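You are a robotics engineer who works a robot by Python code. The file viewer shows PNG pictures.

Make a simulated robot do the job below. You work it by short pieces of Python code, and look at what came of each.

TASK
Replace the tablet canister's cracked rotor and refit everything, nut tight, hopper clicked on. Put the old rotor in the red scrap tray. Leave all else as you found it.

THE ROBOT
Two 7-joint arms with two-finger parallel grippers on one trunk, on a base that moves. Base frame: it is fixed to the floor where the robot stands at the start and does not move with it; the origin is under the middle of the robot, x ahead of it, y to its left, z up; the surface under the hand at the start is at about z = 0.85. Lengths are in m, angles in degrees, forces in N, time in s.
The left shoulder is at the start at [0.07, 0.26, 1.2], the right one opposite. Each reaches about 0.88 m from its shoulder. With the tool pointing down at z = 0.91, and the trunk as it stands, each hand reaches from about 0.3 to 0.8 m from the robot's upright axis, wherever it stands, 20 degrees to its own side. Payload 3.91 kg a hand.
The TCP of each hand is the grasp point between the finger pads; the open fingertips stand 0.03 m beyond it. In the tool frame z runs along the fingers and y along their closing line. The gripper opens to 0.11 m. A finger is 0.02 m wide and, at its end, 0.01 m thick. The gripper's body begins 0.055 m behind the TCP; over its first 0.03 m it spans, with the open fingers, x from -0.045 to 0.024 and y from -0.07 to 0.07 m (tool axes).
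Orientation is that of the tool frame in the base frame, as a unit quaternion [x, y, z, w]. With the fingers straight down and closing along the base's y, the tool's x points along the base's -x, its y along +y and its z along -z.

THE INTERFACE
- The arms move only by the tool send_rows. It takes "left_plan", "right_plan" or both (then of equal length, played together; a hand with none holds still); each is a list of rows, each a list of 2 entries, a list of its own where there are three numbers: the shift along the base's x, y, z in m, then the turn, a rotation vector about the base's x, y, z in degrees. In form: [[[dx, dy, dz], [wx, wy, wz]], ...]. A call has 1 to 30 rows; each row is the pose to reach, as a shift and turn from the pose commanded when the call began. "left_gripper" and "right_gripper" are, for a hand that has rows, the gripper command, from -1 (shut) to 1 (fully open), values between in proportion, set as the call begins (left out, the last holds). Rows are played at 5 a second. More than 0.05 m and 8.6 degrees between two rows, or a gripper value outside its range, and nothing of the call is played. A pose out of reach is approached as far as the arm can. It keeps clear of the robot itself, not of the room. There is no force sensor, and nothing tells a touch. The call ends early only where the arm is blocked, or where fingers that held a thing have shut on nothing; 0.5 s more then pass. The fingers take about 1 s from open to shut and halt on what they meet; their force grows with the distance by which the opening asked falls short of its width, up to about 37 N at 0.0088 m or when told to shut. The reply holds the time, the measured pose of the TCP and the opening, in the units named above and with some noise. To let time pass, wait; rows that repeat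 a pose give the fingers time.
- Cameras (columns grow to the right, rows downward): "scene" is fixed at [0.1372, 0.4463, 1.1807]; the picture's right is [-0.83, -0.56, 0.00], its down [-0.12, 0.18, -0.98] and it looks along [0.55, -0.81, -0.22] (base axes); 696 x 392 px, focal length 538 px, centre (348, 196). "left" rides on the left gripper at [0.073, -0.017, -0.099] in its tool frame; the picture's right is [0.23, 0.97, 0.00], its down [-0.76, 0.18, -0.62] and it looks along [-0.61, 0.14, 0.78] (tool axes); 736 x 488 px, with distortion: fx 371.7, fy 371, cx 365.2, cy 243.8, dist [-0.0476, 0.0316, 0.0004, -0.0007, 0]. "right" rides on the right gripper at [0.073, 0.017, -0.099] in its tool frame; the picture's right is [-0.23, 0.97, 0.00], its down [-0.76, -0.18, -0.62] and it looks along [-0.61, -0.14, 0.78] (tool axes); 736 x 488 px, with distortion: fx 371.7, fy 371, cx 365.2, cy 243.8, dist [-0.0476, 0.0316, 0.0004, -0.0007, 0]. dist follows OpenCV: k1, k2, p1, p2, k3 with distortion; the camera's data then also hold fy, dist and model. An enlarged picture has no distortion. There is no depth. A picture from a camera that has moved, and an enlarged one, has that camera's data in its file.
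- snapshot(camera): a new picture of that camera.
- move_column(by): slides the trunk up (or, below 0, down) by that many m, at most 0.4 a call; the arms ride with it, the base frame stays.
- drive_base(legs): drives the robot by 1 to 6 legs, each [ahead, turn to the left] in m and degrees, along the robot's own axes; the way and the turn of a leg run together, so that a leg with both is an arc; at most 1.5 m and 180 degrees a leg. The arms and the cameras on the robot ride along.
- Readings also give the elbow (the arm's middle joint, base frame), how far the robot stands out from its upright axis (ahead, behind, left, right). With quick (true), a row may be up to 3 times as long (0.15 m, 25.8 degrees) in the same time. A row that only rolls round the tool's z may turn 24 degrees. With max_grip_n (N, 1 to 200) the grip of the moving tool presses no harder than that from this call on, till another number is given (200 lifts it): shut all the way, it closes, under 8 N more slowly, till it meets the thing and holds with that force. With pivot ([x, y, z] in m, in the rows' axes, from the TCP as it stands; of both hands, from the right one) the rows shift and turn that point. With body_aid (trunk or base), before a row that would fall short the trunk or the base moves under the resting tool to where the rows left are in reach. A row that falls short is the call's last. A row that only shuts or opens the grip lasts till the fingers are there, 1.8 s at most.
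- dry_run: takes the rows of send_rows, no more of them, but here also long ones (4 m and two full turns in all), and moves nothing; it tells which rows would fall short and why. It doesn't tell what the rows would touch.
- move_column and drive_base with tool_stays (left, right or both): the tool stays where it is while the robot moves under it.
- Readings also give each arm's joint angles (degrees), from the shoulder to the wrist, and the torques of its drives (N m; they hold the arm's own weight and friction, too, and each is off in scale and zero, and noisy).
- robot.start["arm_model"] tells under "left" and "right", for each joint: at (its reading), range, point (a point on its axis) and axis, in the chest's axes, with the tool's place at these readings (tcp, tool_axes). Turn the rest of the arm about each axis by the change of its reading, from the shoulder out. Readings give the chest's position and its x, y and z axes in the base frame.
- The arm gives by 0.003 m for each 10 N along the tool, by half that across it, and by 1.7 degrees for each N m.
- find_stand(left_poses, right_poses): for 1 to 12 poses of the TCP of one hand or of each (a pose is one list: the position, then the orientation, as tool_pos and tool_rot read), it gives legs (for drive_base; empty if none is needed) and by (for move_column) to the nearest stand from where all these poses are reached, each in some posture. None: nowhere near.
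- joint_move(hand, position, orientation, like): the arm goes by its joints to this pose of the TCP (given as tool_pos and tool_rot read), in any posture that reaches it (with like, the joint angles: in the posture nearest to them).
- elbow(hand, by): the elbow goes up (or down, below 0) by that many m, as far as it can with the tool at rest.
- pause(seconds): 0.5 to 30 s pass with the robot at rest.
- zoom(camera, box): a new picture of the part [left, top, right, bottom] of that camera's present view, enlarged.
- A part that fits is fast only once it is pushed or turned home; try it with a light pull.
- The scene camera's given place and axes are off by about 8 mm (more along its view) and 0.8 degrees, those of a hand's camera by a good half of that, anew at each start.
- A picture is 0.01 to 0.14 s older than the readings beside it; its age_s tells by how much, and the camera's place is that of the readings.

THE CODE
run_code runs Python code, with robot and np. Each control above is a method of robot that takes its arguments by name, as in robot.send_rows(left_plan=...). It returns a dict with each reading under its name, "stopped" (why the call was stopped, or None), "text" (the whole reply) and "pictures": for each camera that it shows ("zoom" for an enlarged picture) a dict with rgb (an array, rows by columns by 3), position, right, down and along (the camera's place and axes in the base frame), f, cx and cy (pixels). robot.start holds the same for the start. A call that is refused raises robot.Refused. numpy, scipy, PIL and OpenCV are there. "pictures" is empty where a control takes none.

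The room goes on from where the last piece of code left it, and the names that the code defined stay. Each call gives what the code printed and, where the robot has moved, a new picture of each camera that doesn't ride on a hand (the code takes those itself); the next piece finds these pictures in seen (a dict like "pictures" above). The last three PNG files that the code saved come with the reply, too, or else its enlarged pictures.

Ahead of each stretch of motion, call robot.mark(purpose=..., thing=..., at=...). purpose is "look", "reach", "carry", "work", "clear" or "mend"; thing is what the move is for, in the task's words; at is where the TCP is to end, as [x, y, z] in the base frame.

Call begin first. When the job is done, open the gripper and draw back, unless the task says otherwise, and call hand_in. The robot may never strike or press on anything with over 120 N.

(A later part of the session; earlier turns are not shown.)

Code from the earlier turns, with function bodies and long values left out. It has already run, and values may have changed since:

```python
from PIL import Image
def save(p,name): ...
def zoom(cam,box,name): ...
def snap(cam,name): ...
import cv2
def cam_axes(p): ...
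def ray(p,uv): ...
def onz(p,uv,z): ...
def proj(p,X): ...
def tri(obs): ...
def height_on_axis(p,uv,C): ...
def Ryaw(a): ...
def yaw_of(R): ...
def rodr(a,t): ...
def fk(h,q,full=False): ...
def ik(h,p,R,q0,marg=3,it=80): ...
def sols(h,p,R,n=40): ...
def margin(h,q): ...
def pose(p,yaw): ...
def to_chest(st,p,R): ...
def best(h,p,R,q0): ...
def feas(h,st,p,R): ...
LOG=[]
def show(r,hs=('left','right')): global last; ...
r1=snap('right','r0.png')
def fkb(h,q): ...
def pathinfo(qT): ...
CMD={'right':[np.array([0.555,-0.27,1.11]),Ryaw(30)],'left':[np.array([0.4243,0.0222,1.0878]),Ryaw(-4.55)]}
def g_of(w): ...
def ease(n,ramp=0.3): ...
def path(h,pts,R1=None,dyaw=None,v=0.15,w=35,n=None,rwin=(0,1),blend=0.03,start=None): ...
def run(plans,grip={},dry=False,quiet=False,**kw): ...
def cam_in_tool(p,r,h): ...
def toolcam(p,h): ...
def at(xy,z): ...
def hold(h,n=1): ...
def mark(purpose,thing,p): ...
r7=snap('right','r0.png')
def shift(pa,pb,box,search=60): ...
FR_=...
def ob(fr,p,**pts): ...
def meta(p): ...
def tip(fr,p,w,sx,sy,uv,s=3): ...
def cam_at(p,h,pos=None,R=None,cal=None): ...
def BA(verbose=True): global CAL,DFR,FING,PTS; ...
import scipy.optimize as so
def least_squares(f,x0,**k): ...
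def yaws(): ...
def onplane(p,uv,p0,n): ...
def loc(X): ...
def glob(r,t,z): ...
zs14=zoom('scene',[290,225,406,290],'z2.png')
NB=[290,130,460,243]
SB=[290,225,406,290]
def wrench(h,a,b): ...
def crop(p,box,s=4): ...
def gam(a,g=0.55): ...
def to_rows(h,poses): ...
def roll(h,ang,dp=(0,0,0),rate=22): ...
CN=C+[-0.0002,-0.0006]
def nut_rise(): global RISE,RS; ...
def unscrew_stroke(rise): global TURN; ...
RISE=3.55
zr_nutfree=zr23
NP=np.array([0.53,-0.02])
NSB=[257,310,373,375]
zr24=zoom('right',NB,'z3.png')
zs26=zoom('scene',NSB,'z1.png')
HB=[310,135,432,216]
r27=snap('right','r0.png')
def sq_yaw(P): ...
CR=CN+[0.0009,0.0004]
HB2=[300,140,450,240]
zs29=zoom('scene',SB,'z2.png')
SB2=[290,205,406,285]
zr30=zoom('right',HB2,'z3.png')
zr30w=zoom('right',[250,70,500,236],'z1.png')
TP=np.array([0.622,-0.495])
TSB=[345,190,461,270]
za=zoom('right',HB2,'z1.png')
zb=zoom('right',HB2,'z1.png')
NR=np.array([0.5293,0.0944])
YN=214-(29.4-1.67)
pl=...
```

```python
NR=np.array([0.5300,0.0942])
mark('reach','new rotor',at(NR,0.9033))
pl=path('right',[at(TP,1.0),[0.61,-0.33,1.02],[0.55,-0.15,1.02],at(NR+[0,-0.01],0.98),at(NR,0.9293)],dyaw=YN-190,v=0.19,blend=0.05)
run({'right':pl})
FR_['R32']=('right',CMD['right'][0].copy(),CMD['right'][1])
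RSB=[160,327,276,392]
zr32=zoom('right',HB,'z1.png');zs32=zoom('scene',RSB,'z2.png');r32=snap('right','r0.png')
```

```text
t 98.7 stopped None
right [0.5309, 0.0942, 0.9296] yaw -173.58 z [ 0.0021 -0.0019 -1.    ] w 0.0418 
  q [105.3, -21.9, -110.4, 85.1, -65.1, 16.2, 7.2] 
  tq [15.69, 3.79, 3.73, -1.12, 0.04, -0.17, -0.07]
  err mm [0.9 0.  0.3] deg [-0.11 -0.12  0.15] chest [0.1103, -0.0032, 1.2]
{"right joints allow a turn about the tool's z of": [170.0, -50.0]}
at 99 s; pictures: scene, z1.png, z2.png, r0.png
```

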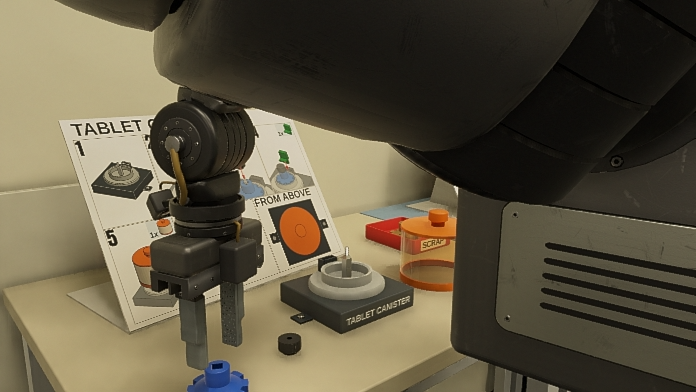

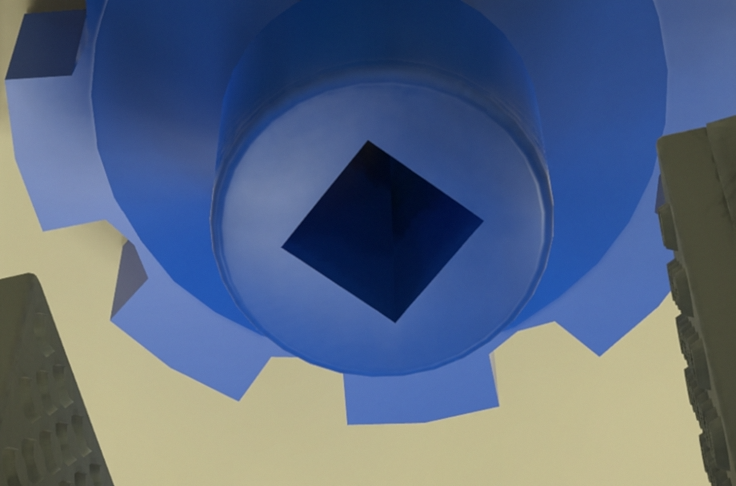

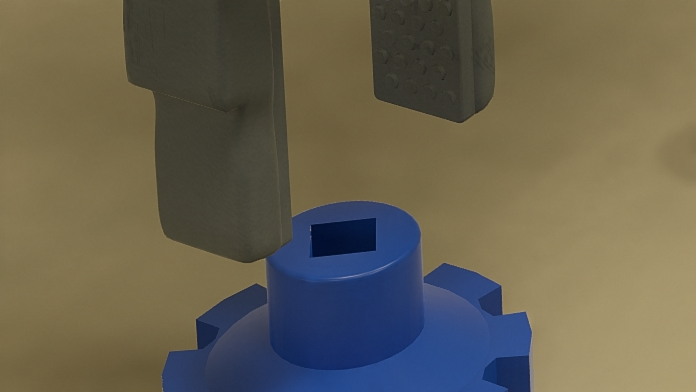

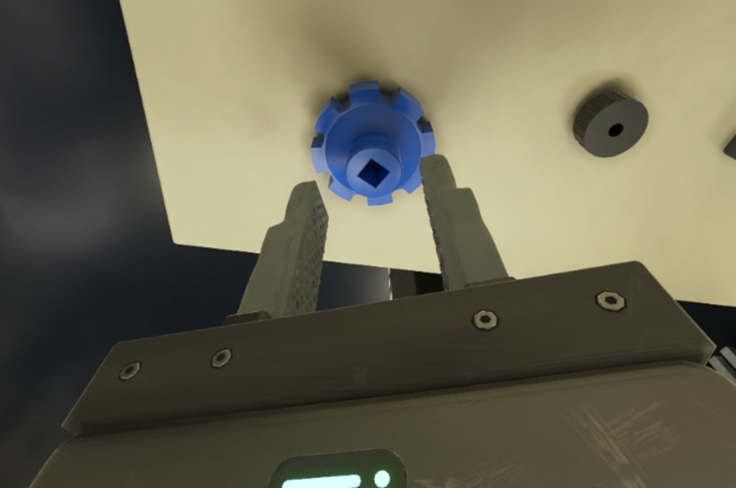

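```python
def refine_quad(p,Q,half=5):
    from scipy.ndimage import map_coordinates,gaussian_filter
    g=gaussian_filter(np.asarray(p['rgb']).astype(float).sum(2),0.8);Q=np.array(Q,float);lines=[];n=len(Q)
    for i in range(n):
        a,b=Q[i],Q[(i+1)%n];d=(b-a)/np.linalg.norm(b-a);nn=np.array([-d[1],d[0]]);E=[]
        for s in np.linspace(0.12,0.88,30):
            c=a+(b-a)*s;ts=np.linspace(-half,half,81);v=map_coordinates(g,[c[1]+ts*nn[1],c[0]+ts*nn[0]],order=3)
            k=np.argmax(np.abs(np.gradient(v)));E.append(c+ts[k]*nn)
        vx,vy,x0,y0=cv2.fitLine(np.array(E,np.float32),cv2.DIST_HUBER,0,0.01,0.01).ravel();lines.append(np.cross([x0,y0,1],[x0+vx,y0+vy,1]))
    out=[np.cross(lines[i-1],lines[i]) for i in range(n)];return np.array([o[:2]/o[2] for o in out])
q32=refine_quad(zr32,[(281,247),(369,140),(484,221),(395,323)]);q30=refine_quad(zr30,[(258,345),(337,250),(446,320),(366,409)]);print(q32,q30)
print('old in hand',sq_yaw([onz(cam_at(zr30,'right'),uv,0.0156) for uv in q30]))
c=cam_at(zr32,'right',*CMD['right'])
for z in [0.886,0.8877,0.889]:
    a=sq_yaw([onz(c,uv,z) for uv in q32]);print(a[0],a[1],a[2].mean()*1000)
print(sq_yaw([onz(cam_at(zr30,'right'),uv,0.0156) for uv in q30])[2].mean()*1000)
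print(tri([(c,q32.mean(0)),(cam_at(zs32,'scene'),(343.5,238))]))
```

```text
[[280.5804 246.6248]
 [367.4381 139.5162]
 [483.558  220.1909]
 [394.7993 322.1953]] [[257.3081 344.5275]
 [336.7985 250.1474]
 [446.3036 319.7194]
 [365.3776 409.4123]]
old in hand (array([-0.0003, -0.0002,  0.0156]), 4.43, array([0.0077, 0.0077, 0.0077, 0.0077]))
[0.5301 0.0933 0.886 ] 1.12 7.697997483521304
[0.531  0.0933 0.8877] 1.12 7.6108282786936305
[0.5317 0.0932 0.889 ] 1.12 7.5441694750019
7.7258913509187295
(array([0.5305, 0.0933, 0.8866]), [6.080877990714842e-06, 6.080877990716532e-06])
at 99 s; pictures: none, as the robot has not moved
```

```python
NR=np.array([0.5305,0.0932]);YN2=185.75
mark('reach','new rotor',at(NR,0.902))
run({'right':path('right',[at(NR,0.902)],dyaw=YN2-YN,v=0.05)})
zr33=zoom('right',HB2,'z1.png')
run({'right':hold('right')},{'right':-1})
zr34=zoom('right',HB2,'z1.png')
assert 0.022<last['right_width']<0.027
mark('carry','new rotor',at(CR,0.942))
run({'right':path('right',[at(NR,1.015),at(CR,1.015),at(CR,0.999)],dyaw=214-YN2,v=0.13,blend=0.06,rwin=(0.15,0.8))})
zs35=zoom('scene',SB2,'z2.png');zr35=zoom('right',HB2,'z3.png');zr35w=zoom('right',[250,70,500,236],'z1.png')
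```

```text
t 99.9 stopped None
right [0.53, 0.0934, 0.9015] yaw -174.15 z [ 0.0022 -0.0039 -1.    ] w 0.0418 
  q [102.1, -22.4, -112.7, 84.2, -64.0, 13.7, 7.1] 
  tq [15.49, 3.42, 3.95, -1.02, -0.07, -0.15, -0.05]
  err mm [-0.5  0.2 -0.5] deg [-0.22 -0.13  0.09] chest [0.1103, -0.0033, 1.2]
{"right joints allow a turn about the tool's z of": [170.0, -180.0]}
t 101.1 stopped None
right [0.5302, 0.0937, 0.9014] yaw -174.16 z [ 0.0002 -0.004  -1.    ] w 0.0248 
  q [102.1, -22.5, -112.7, 84.0, -64.0, 13.8, 7.0] 
  tq [15.64, 2.98, 3.78, -0.79, 0.01, -0.07, -0.14]
  err mm [-0.3  0.5 -0.6] deg [-0.23 -0.01  0.09] chest [0.1102, -0.0034, 1.2]
{"right joints allow a turn about the tool's z of": [170.0, -180.0]}
t 105.3 stopped None
right [0.5522, -0.1768, 0.9982] yaw -146.28 z [-0.0006  0.0019 -1.    ] w 0.0248 
  q [114.8, 19.2, -112.4, 117.7, -67.0, 14.5, -31.5] 
  tq [16.57, -0.06, 4.58, -0.87, 0.03, -0.12, -0.07]
  err mm [ 1.1 -1.1 -0.8] deg [ 0.11  0.03 -0.28] chest [0.1104, -0.0035, 1.2005]
{"right joints allow a turn about the tool's z of": [200.0, -140.0]}
at 105 s; pictures: scene, z2.png, z3.png, z1.png
```

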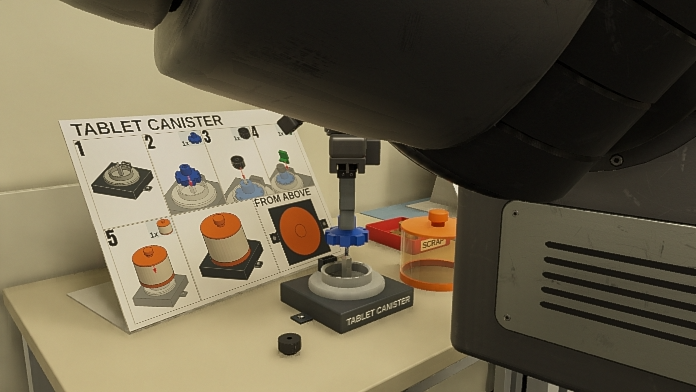

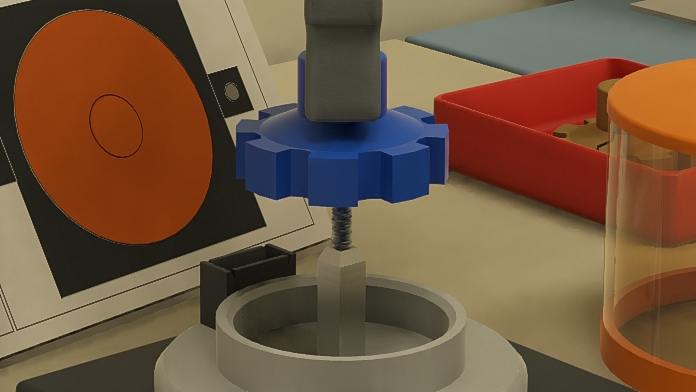

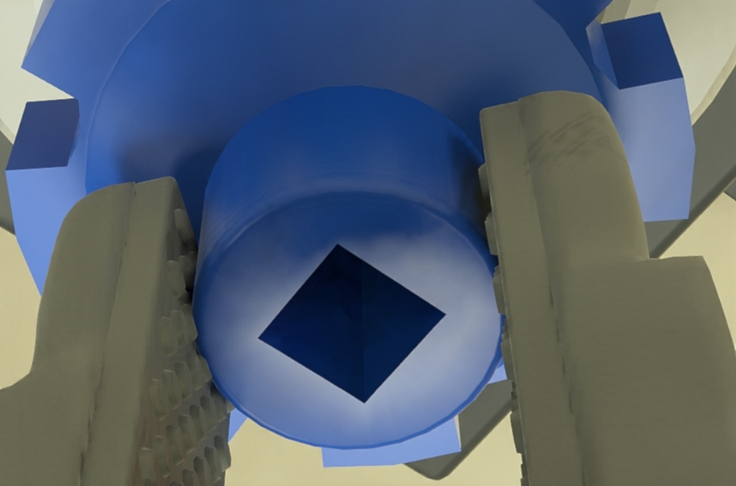

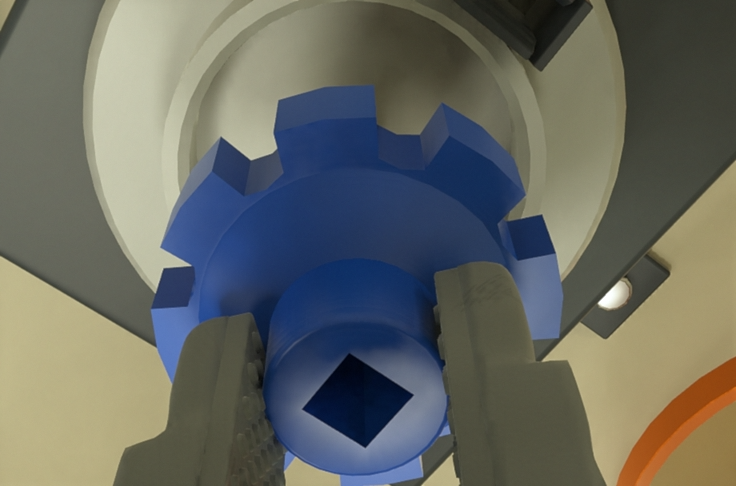

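```python
from scipy.ndimage import map_coordinates,gaussian_filter
def fit_circle(p,c,ctr,rad,z,angs,half=0.0015):
    g=gaussian_filter(np.asarray(p['rgb']).astype(float).sum(2),1.0);E=[]
    for a in np.radians(angs):
        rs=np.linspace(rad-half,rad+half,61);X=np.stack([ctr[0]+rs*np.cos(a),ctr[1]+rs*np.sin(a),rs*0+z],1);uv=proj(c,X)
        if uv.min()<2 or uv[:,0].max()>g.shape[1]-3 or uv[:,1].max()>g.shape[0]-3: continue
        v=map_coordinates(g,[uv[:,1],uv[:,0]],order=3);E.append(X[np.argmax(np.abs(np.gradient(v))),:2])
    E=np.array(E);s=so.least_squares(lambda x:(np.linalg.norm(E-x[:2],axis=1)-x[2])/0.0002,[ctr[0],ctr[1],rad],loss='cauchy')
    return s.x.round(5),len(E),np.median(np.abs(s.fun)).round(2)
for p in [zr30w,zr35w]:
    c=cam_at(p,'right',at(CR,0.999),Ryaw(214));print(fit_circle(p,c,CR,0.0552,0.884,np.arange(-90,150,3),0.003))
c=cam_at(r27,'right',at(CN,0.968),Ryaw(214));print('R27',fit_circle(r27,c,CR,0.0552,0.884,np.arange(-90,150,3),0.003),'bore there 0.5514,-0.1758')
q35=refine_quad(zr35,[(258,338),(337,243),(446,314),(365,403)])
print(sq_yaw([onz(cam_at(zr35,'right',*CMD['right']),uv,0.999-0.0162) for uv in q35]),CR)
```

```text
(array([ 0.5495, -0.1767,  0.0559]), 39, np.float64(0.22))
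(array([ 0.5501, -0.1758,  0.0559]), 39, np.float64(0.19))
R27 (array([ 0.5509, -0.1761,  0.0559]), 80, np.float64(0.66)) bore there 0.5514,-0.1758
(array([ 0.551 , -0.1756,  0.9828]), 29.19, array([0.0077, 0.0077, 0.0077, 0.0077])) [ 0.5511 -0.1757]
at 105 s; pictures: none, as the robot has not moved
```

```python
CR2=CR+[-0.0003,0.0002]
run({'right':path('right',[at(CR2,0.966)],v=0.035)})
print(wrench('right',LOG[-2],LOG[-1]))
zs36=zoom('scene',SB2,'z2.png');zr36=zoom('right',HB2,'z3.png');s=shift(zr35,zr36,(250,235,450,410));print(s)
ok=abs(s[0])<4 and abs(s[1])<6 and last['right_tool_pos'][2]<0.968
if ok:
    run({'right':path('right',[at(CR2,0.9425)],v=0.035)})
    print(wrench('right',LOG[-3],LOG[-1]))
    zs37=zoom('scene',SB,'z2.png');zr37=zoom('right',HB2,'z3.png');save(zs29,'z1.png')
```

```text
t 107.0 stopped None
right [0.5511, -0.1764, 0.9652] yaw -146.28 z [-0.0006  0.0019 -1.    ] w 0.0248 
  q [111.6, 18.3, -115.0, 117.3, -64.9, 10.3, -31.5] 
  tq [16.51, 0.06, 3.75, -1.06, 0.05, -0.21, -0.1]
  err mm [ 0.3 -0.9 -0.8] deg [ 0.11  0.03 -0.28] chest [0.1104, -0.0037, 1.2001]
{"right joints allow a turn about the tool's z of": [200.0, -140.0]}
[ 0.61 -0.12 -2.04  0.03]
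(0.0, 0.1, 0.955)
t 108.3 stopped None
right [0.5525, -0.1746, 0.9428] yaw -146.28 z [-0.0006  0.0019 -1.    ] w 0.0248 
  q [108.7, 17.9, -116.1, 116.5, -64.2, 7.3, -32.1] 
  tq [16.96, -0.14, 4.15, -0.83, 0.06, -0.19, -0.15]
  err mm [1.7 0.9 0.3] deg [ 0.11  0.03 -0.28] chest [0.1103, -0.0037, 1.2001]
{"right joints allow a turn about the tool's z of": [200.0, -140.0]}
[ 0.37 -0.07 -0.64  0.08]
at 108 s; pictures: scene, z2.png, z3.png, z1.png
```

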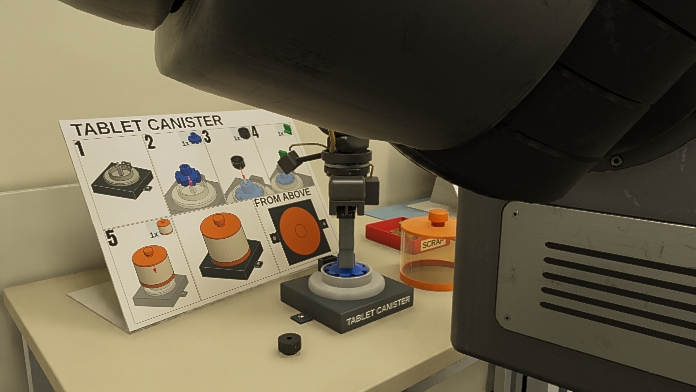

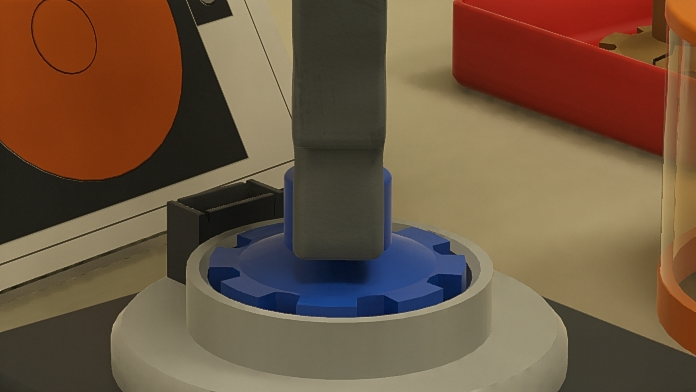

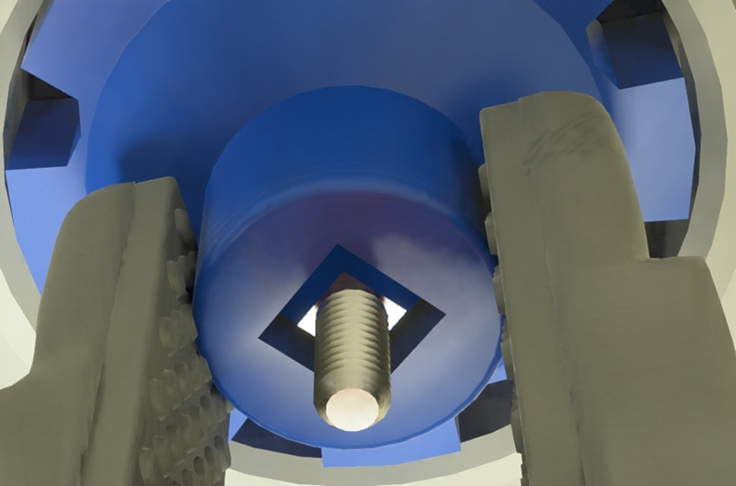

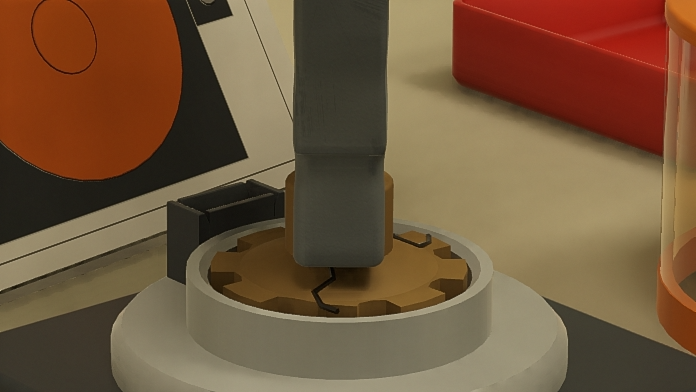

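```python
mark('work','new rotor',at(CR2,0.9392))
run({'right':path('right',[at(CR2+[-0.0002,-0.0002],0.9392)],n=2)})
print(wrench('right',LOG[-2],LOG[-1]))
zs38=zoom('scene',SB,'z2.png');s=shift(zs37,zs38,(230,275,440,305),12);print(s)
if s[1]>3:
    mark('clear','new rotor',at(CR2,1.0))
    run({'right':hold('right')},{'right':g_of(0.042)},quiet=True)
    NP2=NP+[-0.0003,-0.0002]
    mark('reach','nut',at(NP2,0.8832))
    run({'right':path('right',[at(CR2,1.0),at(NP2,1.0),at(NP2,0.8835)],dyaw=66,v=0.13,blend=0.04,rwin=(0.12,0.75))})
    zs39=zoom('scene',NSB,'z1.png');zs39b=zoom('scene',SB,'z2.png');zr39=zoom('right',NB,'z3.png')
    print(shift(zr24,zr39,(300,290,410,400)),shift(zs26,zs39,(170,155,215,185)))
```

```text
t 109.0 stopped None
right [0.552, -0.1747, 0.9424] yaw -146.28 z [ 0.0044 -0.0008 -1.    ] w 0.0248 
  q [108.6, 17.8, -116.2, 116.6, -64.3, 6.9, -32.0] 
  tq [14.14, -0.38, 2.88, -1.17, 0.22, -0.33, -0.13]
  err mm [1.4 1.  3.2] deg [-0.04 -0.25 -0.28] chest [0.1092, -0.0038, 1.1994]
{"right joints allow a turn about the tool's z of": [200.0, -140.0]}
[ 0.86  0.63 -7.27 -0.03]
(3.7, 2.4, 0.728)
at 109 s; pictures: scene, z2.png
```

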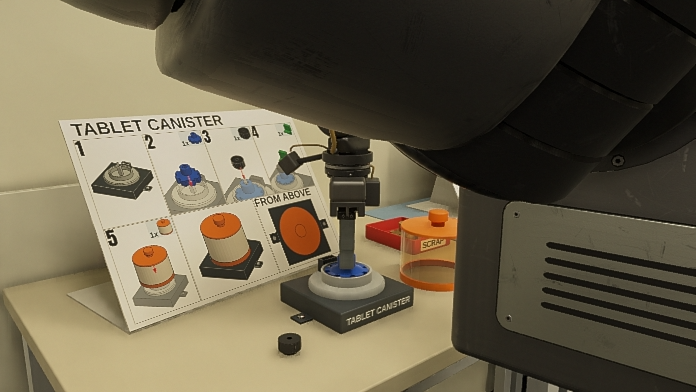

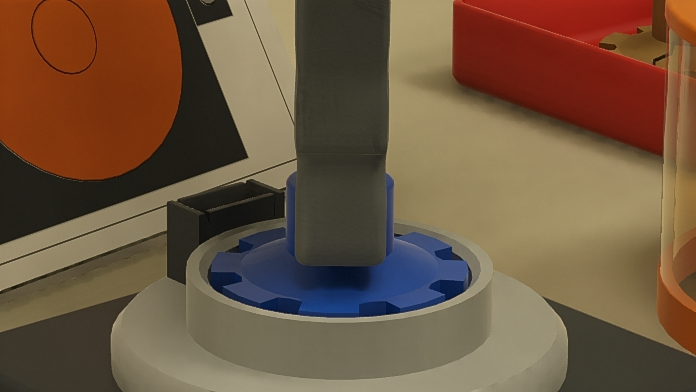

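```python
mark('clear','new rotor',at(CR2,1.0))
run({'right':path('right',[at(CR2,0.943)],n=1)},{'right':g_of(0.042)},quiet=True);print(last['right_width'])
NP2=NP+[-0.0003,-0.0002]
mark('reach','nut',at(NP2,0.8832))
run({'right':path('right',[at(CR2,1.0),at(NP2,1.0),at(NP2,0.8835)],dyaw=66,v=0.13,blend=0.04,rwin=(0.12,0.75))})
zs39=zoom('scene',NSB,'z1.png');zs39b=zoom('scene',SB,'z2.png');zr39=zoom('right',NB,'z3.png')
print(shift(zr24,zr39,(300,290,410,400)),shift(zs26,zs39,(170,155,215,185)))
```

```text
t 109.7 stopped None
  err mm [1.2 1.  0.2] deg [-0.15 -0.29  0.08] chest [0.1095, -0.0041, 1.1992]
{"right joints allow a turn about the tool's z of": [200.0, -140.0]}
0.0415
t 114.2 stopped None
right [0.5293, -0.0195, 0.8834] yaw -80.02 z [-0.0041 -0.0018 -1.    ] w 0.0415 
  q [103.6, -7.5, -119.2, 103.4, -56.8, 6.6, -85.4] 
  tq [16.25, 1.68, 3.66, -0.81, 0.02, -0.1, -0.16]
  err mm [-0.4  0.7 -0.1] deg [-0.1   0.24 -0.02] chest [0.1096, -0.0039, 1.1993]
{"right joints allow a turn about the tool's z of": [260.0, -90.0]}
(2.9, 2.1, 0.964) (0.0, -0.0, 0.997)
at 114 s; pictures: scene, z1.png, z2.png, z3.png
```

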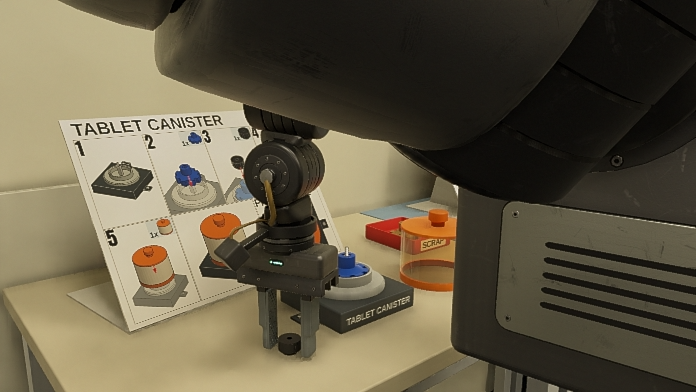

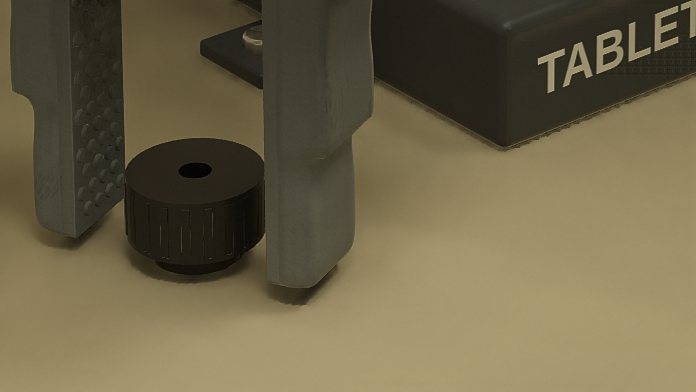

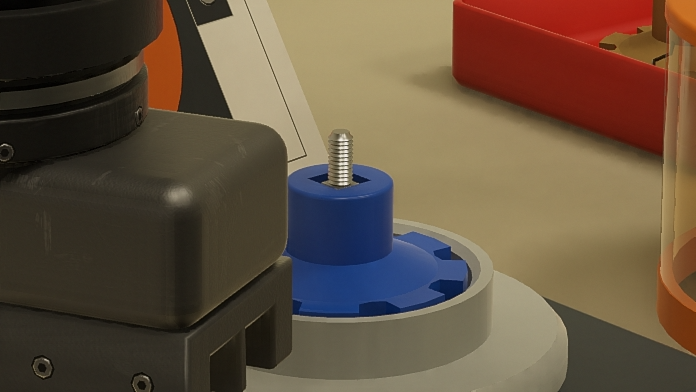

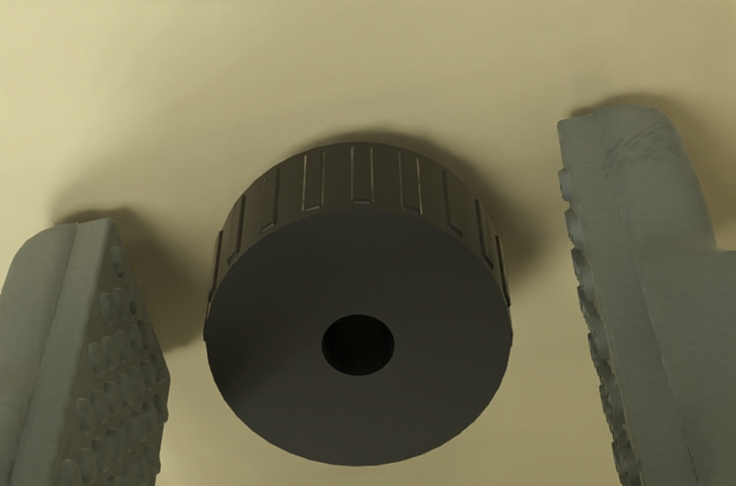

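```python
run({'right':hold('right')},{'right':-1},quiet=True);print(last['right_width'])
assert 0.024<last['right_width']<0.029
mark('carry','nut',at(CN,0.964))
run({'right':path('right',[at(NP2,1.0),at(CN,1.0),at(CN,0.975)],dyaw=60,v=0.12,blend=0.04,rwin=(0.15,0.8))})
zs40=zoom('scene',SB,'z2.png');zr40=zoom('right',NB,'z3.png');zr40w=zoom('right',[230,10,520,202],'z1.png')
print('in hand',shift(zr_nutfree,zr40,(300,290,410,400)),'scene',shift(zs14,zs40,(324,94,362,116),80))
c=cam_at(zr40w,'right',*CMD['right']);print('ring',fit_circle(zr40w,c,CN,0.0556,0.884,np.arange(40,280,3),0.003),'well',fit_circle(zr40w,c,CN,0.037,0.9055,np.arange(40,280,3),0.001))
c=cam_at(zr40,'right',*CMD['right']);print('nut',fit_circle(zr40,c,CN,0.0033,0.975-0.015,np.arange(0,360,6),0.0015))
c=cam_at(zr_nutfree,'right',at(CN,0.96755),Ryaw(340));print('nut then',fit_circle(zr_nutfree,c,CN,0.0033,0.96755-0.015,np.arange(0,360,6),0.0015))
```

```text
t 115.2 stopped None
  err mm [ 0.8  0.5 -0.4] deg [-0.1   0.24 -0.02] chest [0.1097, -0.004, 1.1993]
{"right joints allow a turn about the tool's z of": [260.0, -90.0]}
0.0263
t 119.0 stopped None
right [0.5513, -0.1759, 0.9753] yaw -20.04 z [ 0.0003  0.002  -1.    ] w 0.0263 
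  q [119.6, 14.9, -125.6, 118.3, -53.2, 13.2, -155.9] 
  tq [16.14, 0.35, 3.34, -1.25, 0.02, -0.17, -0.13]
  err mm [1.1 0.2 0.3] deg [ 0.11 -0.02 -0.04] chest [0.1097, -0.004, 1.1991]
{"right joints allow a turn about the tool's z of": [330.0, -20.0]}
in hand (1.0, 7.3, 0.992) scene (-0.9, -63.9, 0.959)
ring (array([ 0.5511, -0.1761,  0.056 ]), 80, np.float64(0.71)) well (array([ 0.5499, -0.1754,  0.0367]), 80, np.float64(0.19))
nut (array([ 0.5514, -0.1767,  0.0033]), 60, np.float64(0.06))
nut then (array([ 0.5506, -0.1763,  0.0033]), 60, np.float64(0.05))
at 119 s; pictures: scene, z2.png, z3.png, z1.png
```

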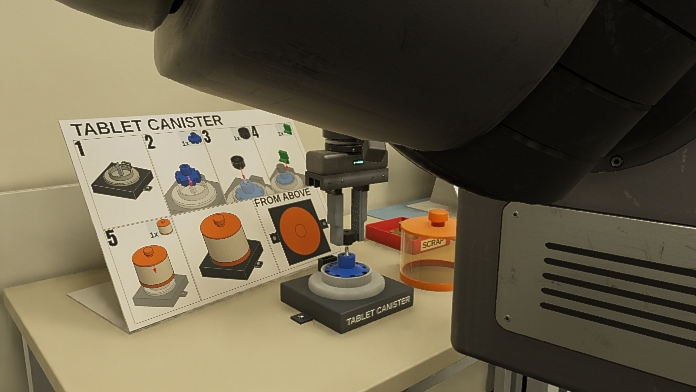

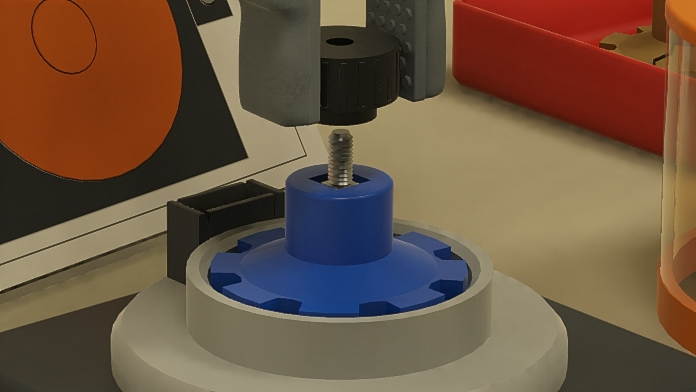

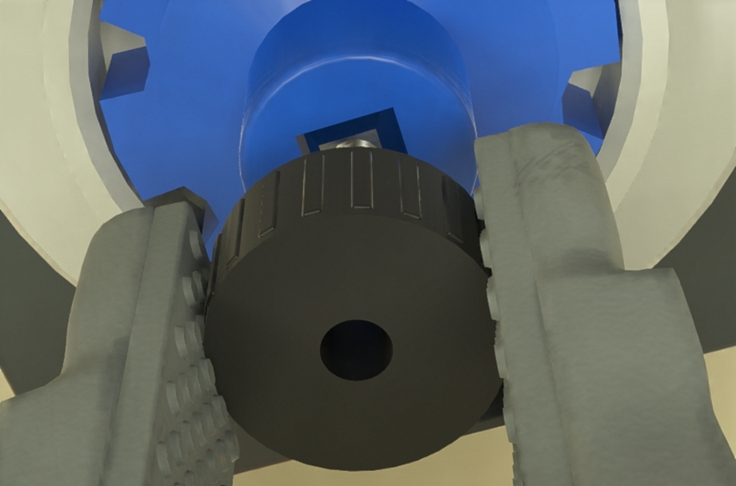

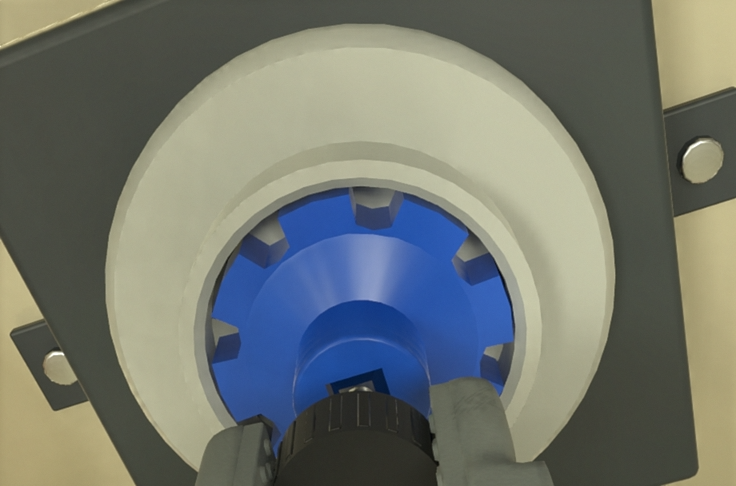

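```python
CN2=CN+[-0.0005,0.0004]
free=LOG[-1]
run({'right':path('right',[at(CN2,0.9735),at(CN2,0.9615)],v=0.02,blend=0.001)})
print(wrench('right',free,LOG[-1]));z=nut_rise();zr41=zoom('right',NB,'z3.png');print(shift(zr40,zr41,(300,290,410,400)))
```

```text
t 120.2 stopped None
right [0.5505, -0.1742, 0.9634] yaw -20.15 z [ 0.  0. -1.] w 0.0263 
  q [118.1, 14.5, -126.0, 118.1, -53.0, 11.7, -155.8] 
  tq [14.88, -0.1, 2.7, -1.12, 0.04, -0.04, 0.03]
  err mm [0.8 1.5 1.9] deg [-0.   -0.   -0.15] chest [0.1092, -0.004, 1.1993]
{"right joints allow a turn about the tool's z of": [330.0, -20.0]}
[-0.52  0.17 -2.95 -0.16]
nut shift px (0.1, -16.1, 0.976) rise mm 4.00
(0.2, -0.7, 0.989)
at 120 s; pictures: scene, z2.png, z3.png
```

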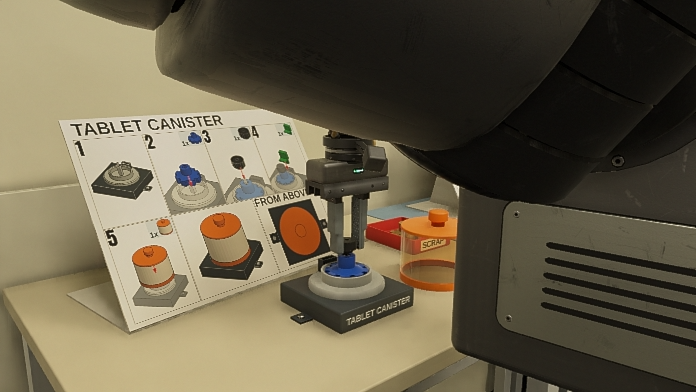

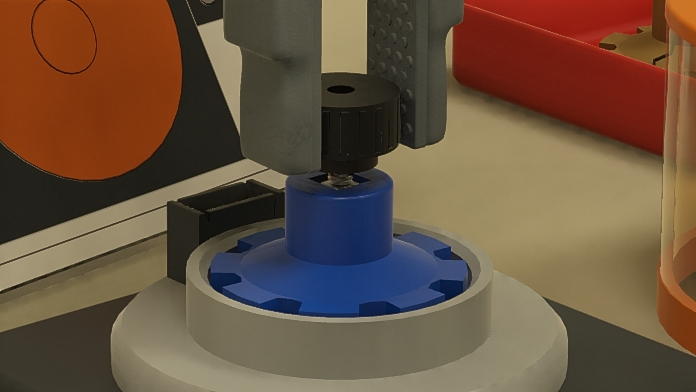

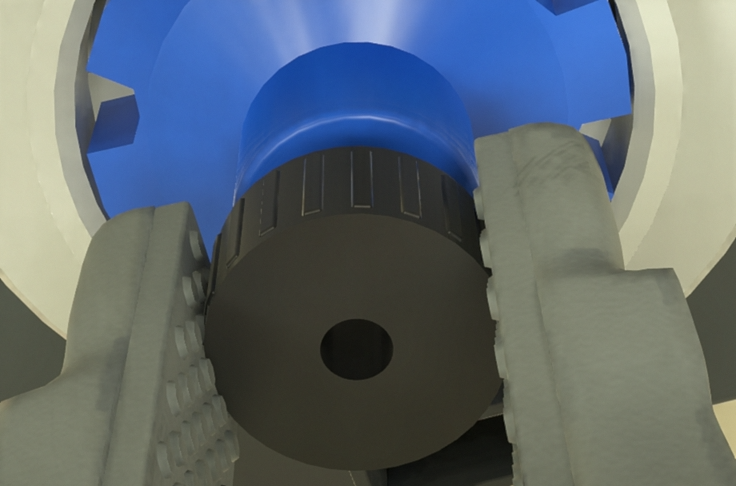

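```python
mark('work','nut',at(CN,0.9605))
run({'right':roll('right',-322,at(CN,0.9605)-CMD['right'][0])});TIN=322
print(wrench('right',free,LOG[-1]));z=nut_rise();zr42=zoom('right',NB,'z3.png');print(shift(zr40,zr42,(300,290,410,400)),shift(zr40,zr42,(290,150,430,220),20))
```

```text
t 124.0 stopped None
right [0.5498, -0.177, 0.9628] yaw 18.30 z [ 0.  0. -1.] w 0.0263 
  q [108.8, 19.1, -111.4, 117.1, -68.9, 9.2, 163.7] 
  tq [15.38, -0.23, 3.15, 0.11, 0.21, -0.18, -0.1]
  err mm [-0.4 -0.9  2.3] deg [0.  0.  0.3] chest [0.109, -0.004, 1.1991]
{"right joints allow a turn about the tool's z of": [10.0, -340.0]}
[-0.64  0.69 -1.87 -0.01]
nut shift px (-12.0, -36.1, 0.494) rise mm 8.96
(0.0, -1.0, 0.98) (-0.4, -0.8, 0.816)
at 124 s; pictures: scene, z2.png, z3.png
```

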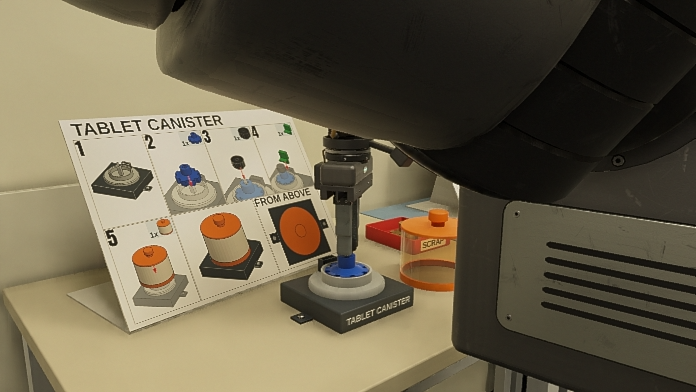

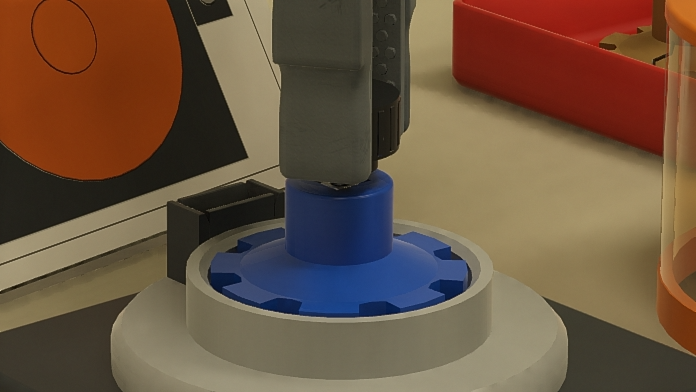

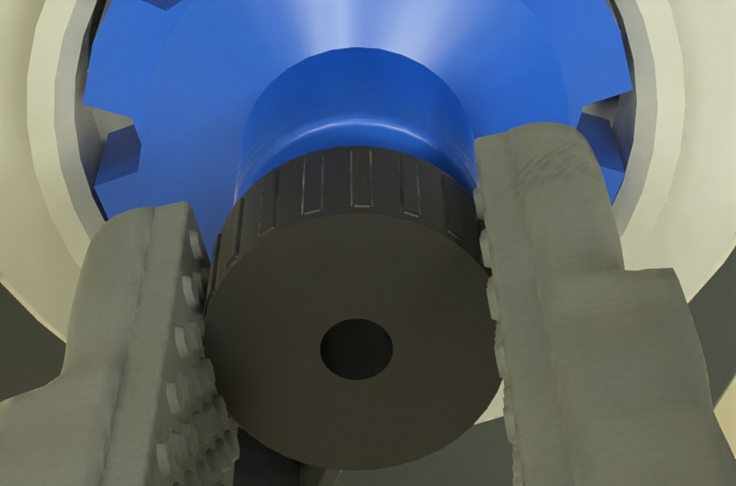

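```python
def wind_back(rise,ang=322):
    run({'right':path('right',[at(CN,0.9598+rise)],n=1)},{'right':g_of(0.038)},quiet=True)
    assert last['right_width']>0.034,last['right_width']
    run({'right':roll('right',ang)},quiet=True)
    return nut_rise()
def screw(ang=322):
    global TIN
    run({'right':hold('right')},{'right':-1},quiet=True)
    a=zoom('right',NB,'z1.png')
    run({'right':roll('right',-ang,(0,0,-0.0012))});TIN+=ang
    b=zoom('right',NB,'z3.png');print('TIN',TIN,'knurl shift',shift(a,b,(290,150,430,220),20));return a,b
for i in range(3):
    exp=4-TIN/360
    mark('work','nut',at(CN,0.9586+exp/1000))
    wind_back(exp/1000);print('expected',exp)
    if abs(RISE-exp)>0.25: break
    a,b=screw()
```

```text
t 124.7 stopped None
  err mm [ 1.4  1.6 -0. ] deg [-0.13  0.1   0.3 ] chest [0.1103, -0.0037, 1.1993]
{"right joints allow a turn about the tool's z of": [10.0, -340.0]}
t 128.6 stopped None
  err mm [0.  0.3 0.2] deg [ 0.09 -0.13 -0.04] chest [0.1102, -0.0039, 1.1991]
{"right joints allow a turn about the tool's z of": [330.0, -20.0]}
nut shift px (-0.0, -12.6, 0.938) rise mm 3.13
expected 3.1055555555555556
t 129.4 stopped None
  err mm [0.  0.5 0.1] deg [-0.02 -0.11  0.08] chest [0.1102, -0.0036, 1.1991]
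{"right joints allow a turn about the tool's z of": [330.0, -20.0]}
t 133.2 stopped None
right [0.5504, -0.1765, 0.9632] yaw 18.19 z [ 0.0023 -0.0017 -1.    ] w 0.0269 
  q [106.5, 19.9, -107.8, 116.8, -72.4, 8.5, 163.2] 
  tq [15.71, 0.42, 3.77, -0.39, -0.06, -0.08, -0.09]
  err mm [ 0.2 -0.4  1.5] deg [-0.1  -0.13  0.19] chest [0.1101, -0.0044, 1.1997]
{"right joints allow a turn about the tool's z of": [10.0, -340.0]}
TIN 644 knurl shift (0.2, -0.3, 0.73)
t 133.7 stopped None
  err mm [ 0.5 -0.3  0.9] deg [-0.1  -0.13 -0.17] chest [0.1106, -0.0044, 1.1996]
{"right joints allow a turn about the tool's z of": [10.0, -340.0]}
t 137.7 stopped None
  err mm [-0.3 -0.6  0.8] deg [-0.   -0.   -0.04] chest [0.1101, -0.004, 1.2006]
{"right joints allow a turn about the tool's z of": [330.0, -20.0]}
nut shift px (0.0, -8.9, 0.989) rise mm 2.21
expected 2.2111111111111112
t 138.3 stopped None
  err mm [-0.4  0.9  1. ] deg [-0.02 -0.11  0.08] chest [0.1101, -0.0037, 1.2006]
{"right joints allow a turn about the tool's z of": [330.0, -20.0]}
t 142.1 stopped None
right [0.5512, -0.176, 0.9593] yaw 18.19 z [ 0.  0. -1.] w 0.0269 
  q [106.5, 19.8, -108.4, 116.9, -71.9, 8.2, 163.2] 
  tq [16.79, 0.33, 4.48, -0.82, 0.22, -0.16, -0.16]
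  err mm [ 1.   0.1 -1.5] deg [0.   0.   0.19] chest [0.1099, -0.0039, 1.2005]
{"right joints allow a turn about the tool's z of": [10.0, -340.0]}
TIN 966 knurl shift (-0.3, -0.6, 0.792)
t 142.9 stopped None
  err mm [ 1.3  0.2 -1.9] deg [0.   0.   0.19] chest [0.1101, -0.0038, 1.2005]
{"right joints allow a turn about the tool's z of": [10.0, -340.0]}
t 146.7 stopped None
  err mm [ 1.  -0.1 -2.1] deg [-0.   -0.    0.19] chest [0.11, -0.0037, 1.2001]
{"right joints allow a turn about the tool's z of": [330.0, -20.0]}
nut shift px (0.1, -5.3, 0.962) rise mm 1.32
expected 1.3166666666666669
t 147.5 stopped None
  err mm [ 1.4  0.4 -2.1] deg [ 0.09 -0.13  0.19] chest [0.1101, -0.0038, 1.2001]
{"right joints allow a turn about the tool's z of": [330.0, -20.0]}
t 151.3 stopped None
right [0.5508, -0.1773, 0.9598] yaw 18.30 z [-0.004  -0.0006 -1.    ] w 0.0264 
  q [106.0, 19.8, -108.0, 116.6, -72.3, 8.2, 162.9] 
  tq [16.31, 0.75, 4.09, -0.46, -0.14, -0.04, -0.06]
  err mm [ 0.6 -1.2 -0.1] deg [-0.04  0.23  0.3 ] chest [0.11, -0.0039, 1.2003]
{"right joints allow a turn about the tool's z of": [10.0, -340.0]}
TIN 1288 knurl shift (-0.9, -0.5, 0.736)
at 151 s; pictures: scene, z2.png, z1.png, z3.png
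```

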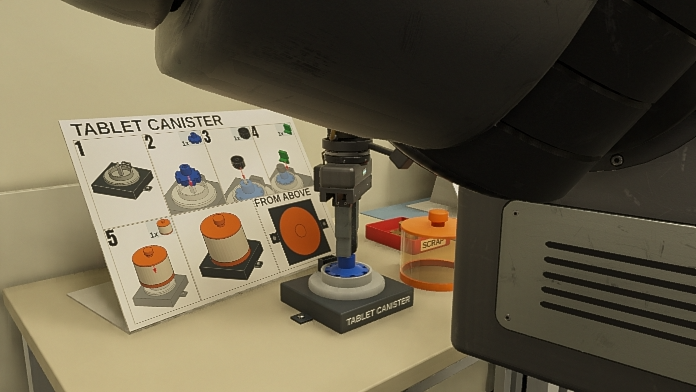

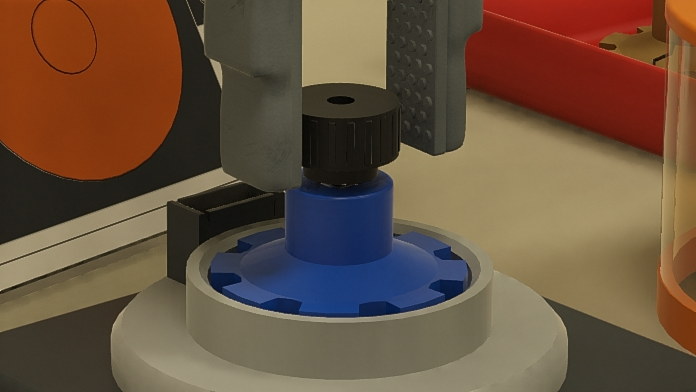

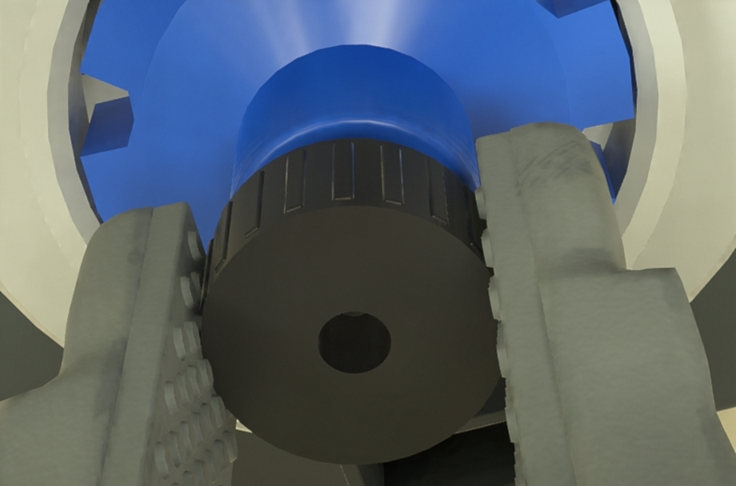

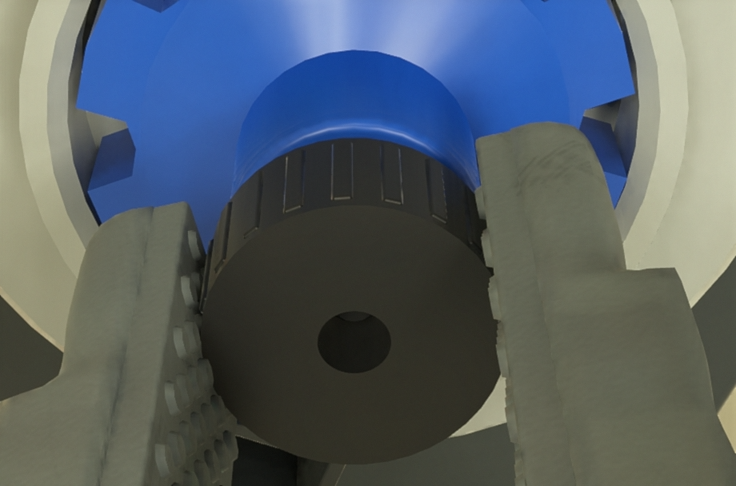

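```python
mark('work','nut',at(CN,0.9597))
wind_back(0.0007,240);print('expected',4-TIN/360)
run({'right':hold('right')},{'right':-1});free=LOG[-1]
ka=zoom('right',NB,'z1.png')
run({'right':roll('right',-148,(0,0,-0.0006))});TIN+=148
kb=zoom('right',NB,'z3.png');print('TIN',TIN,'knurl shift',shift(ka,kb,(290,150,430,220),20));z=nut_rise()
```

```text
t 152.1 stopped None
  err mm [ 0.9 -0.  -1.3] deg [-0.04  0.23  0.19] chest [0.1101, -0.0038, 1.2003]
{"right joints allow a turn about the tool's z of": [10.0, -340.0]}
t 155.1 stopped None
  err mm [ 0.4 -0.1 -1.4] deg [-0.   -0.    0.07] chest [0.1092, -0.0042, 1.2007]
{"right joints allow a turn about the tool's z of": [250.0, -100.0]}
nut shift px (-0.1, -1.8, 0.96) rise mm 0.45
expected 0.42222222222222205
t 155.9 stopped None
right [0.5516, -0.1761, 0.9589] yaw -102.02 z [ 0.0028 -0.0003 -1.    ] w 0.0261 
  q [114.8, 16.3, -121.4, 117.8, -58.4, 10.4, -74.7] 
  tq [16.44, 0.15, 3.51, 0.29, 0.01, 0.49, -0.14]
  err mm [ 1.4 -0.  -1.6] deg [-0.02 -0.16 -0.02] chest [0.1096, -0.0041, 1.2007]
{"right joints allow a turn about the tool's z of": [250.0, -100.0]}
t 158.2 stopped None
right [0.5503, -0.1752, 0.9591] yaw 110.36 z [ 0.0011  0.0016 -1.    ] w 0.026 
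  q [109.6, 18.7, -113.3, 117.2, -66.8, 9.0, 71.8] 
  tq [15.89, 0.01, 3.25, -0.58, -0.65, 0.47, 0.14]
  err mm [ 0.1  0.9 -0.8] deg [ 0.09 -0.07  0.36] chest [0.1097, -0.0039, 1.2008]
{"right joints allow a turn about the tool's z of": [100.0, -250.0]}
TIN 1436 knurl shift (-6.8, -2.1, 0.45)
nut shift px (0.0, -0.1, 0.989) rise mm 0.02
at 158 s; pictures: scene, z1.png, z3.png, z2.png
```

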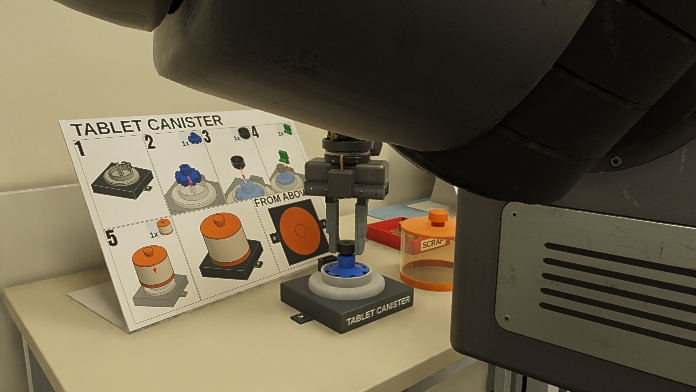

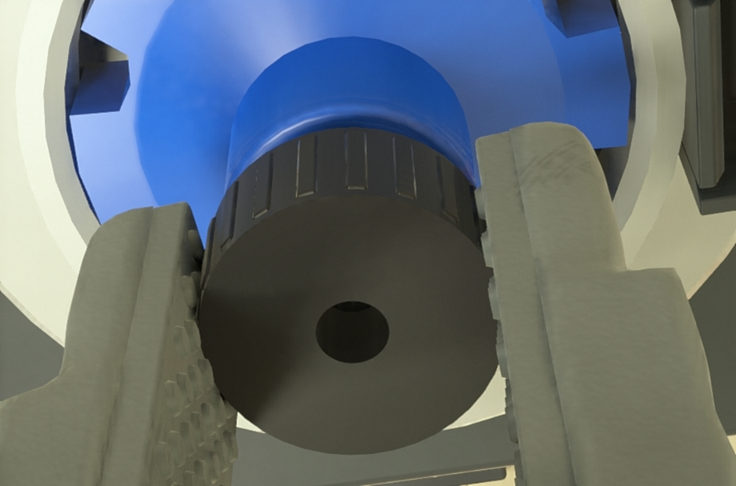

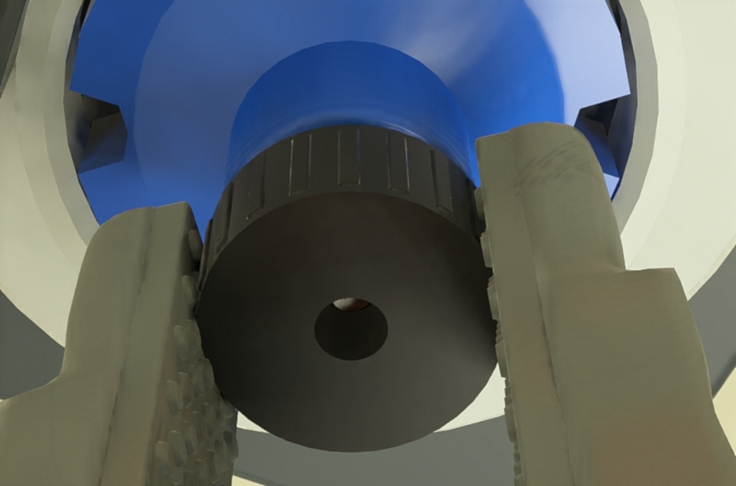

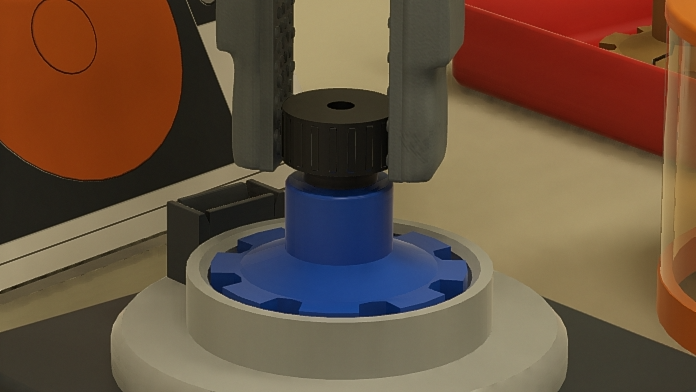

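```python
zsa=z
run({'right':path('right',[CMD['right'][0]],dyaw=-16,n=4)});TIN+=16
kc=zoom('right',NB,'z3.png');print('TIN',TIN,'knurl shift',shift(kb,kc,(290,130,430,200),30));z=nut_rise()
Image.fromarray(gam(np.hstack([crop(zs14,(270,70,410,210),3),crop(zsa,(270,70,410,210),3),crop(z,(270,70,410,210),3)]))).save('z1.png')
```

```text
t 159.2 stopped None
right [0.5505, -0.1752, 0.9591] yaw 94.78 z [-0.0001  0.0028 -1.    ] w 0.026 
  q [108.8, 19.1, -112.0, 117.2, -68.1, 8.6, 86.9] 
  tq [16.26, 1.45, 3.52, -0.64, -0.8, 0.2, 0.5]
  err mm [ 0.3  0.9 -0.8] deg [0.16 0.01 0.78] chest [0.1096, -0.0038, 1.2007]
{"right joints allow a turn about the tool's z of": [80.0, -260.0]}
TIN 1452 knurl shift (2.6, 0.1, 0.812)
nut shift px (-0.0, -0.0, 0.992) rise mm 0.00
at 159 s; pictures: scene, z3.png, z2.png, z1.png
```

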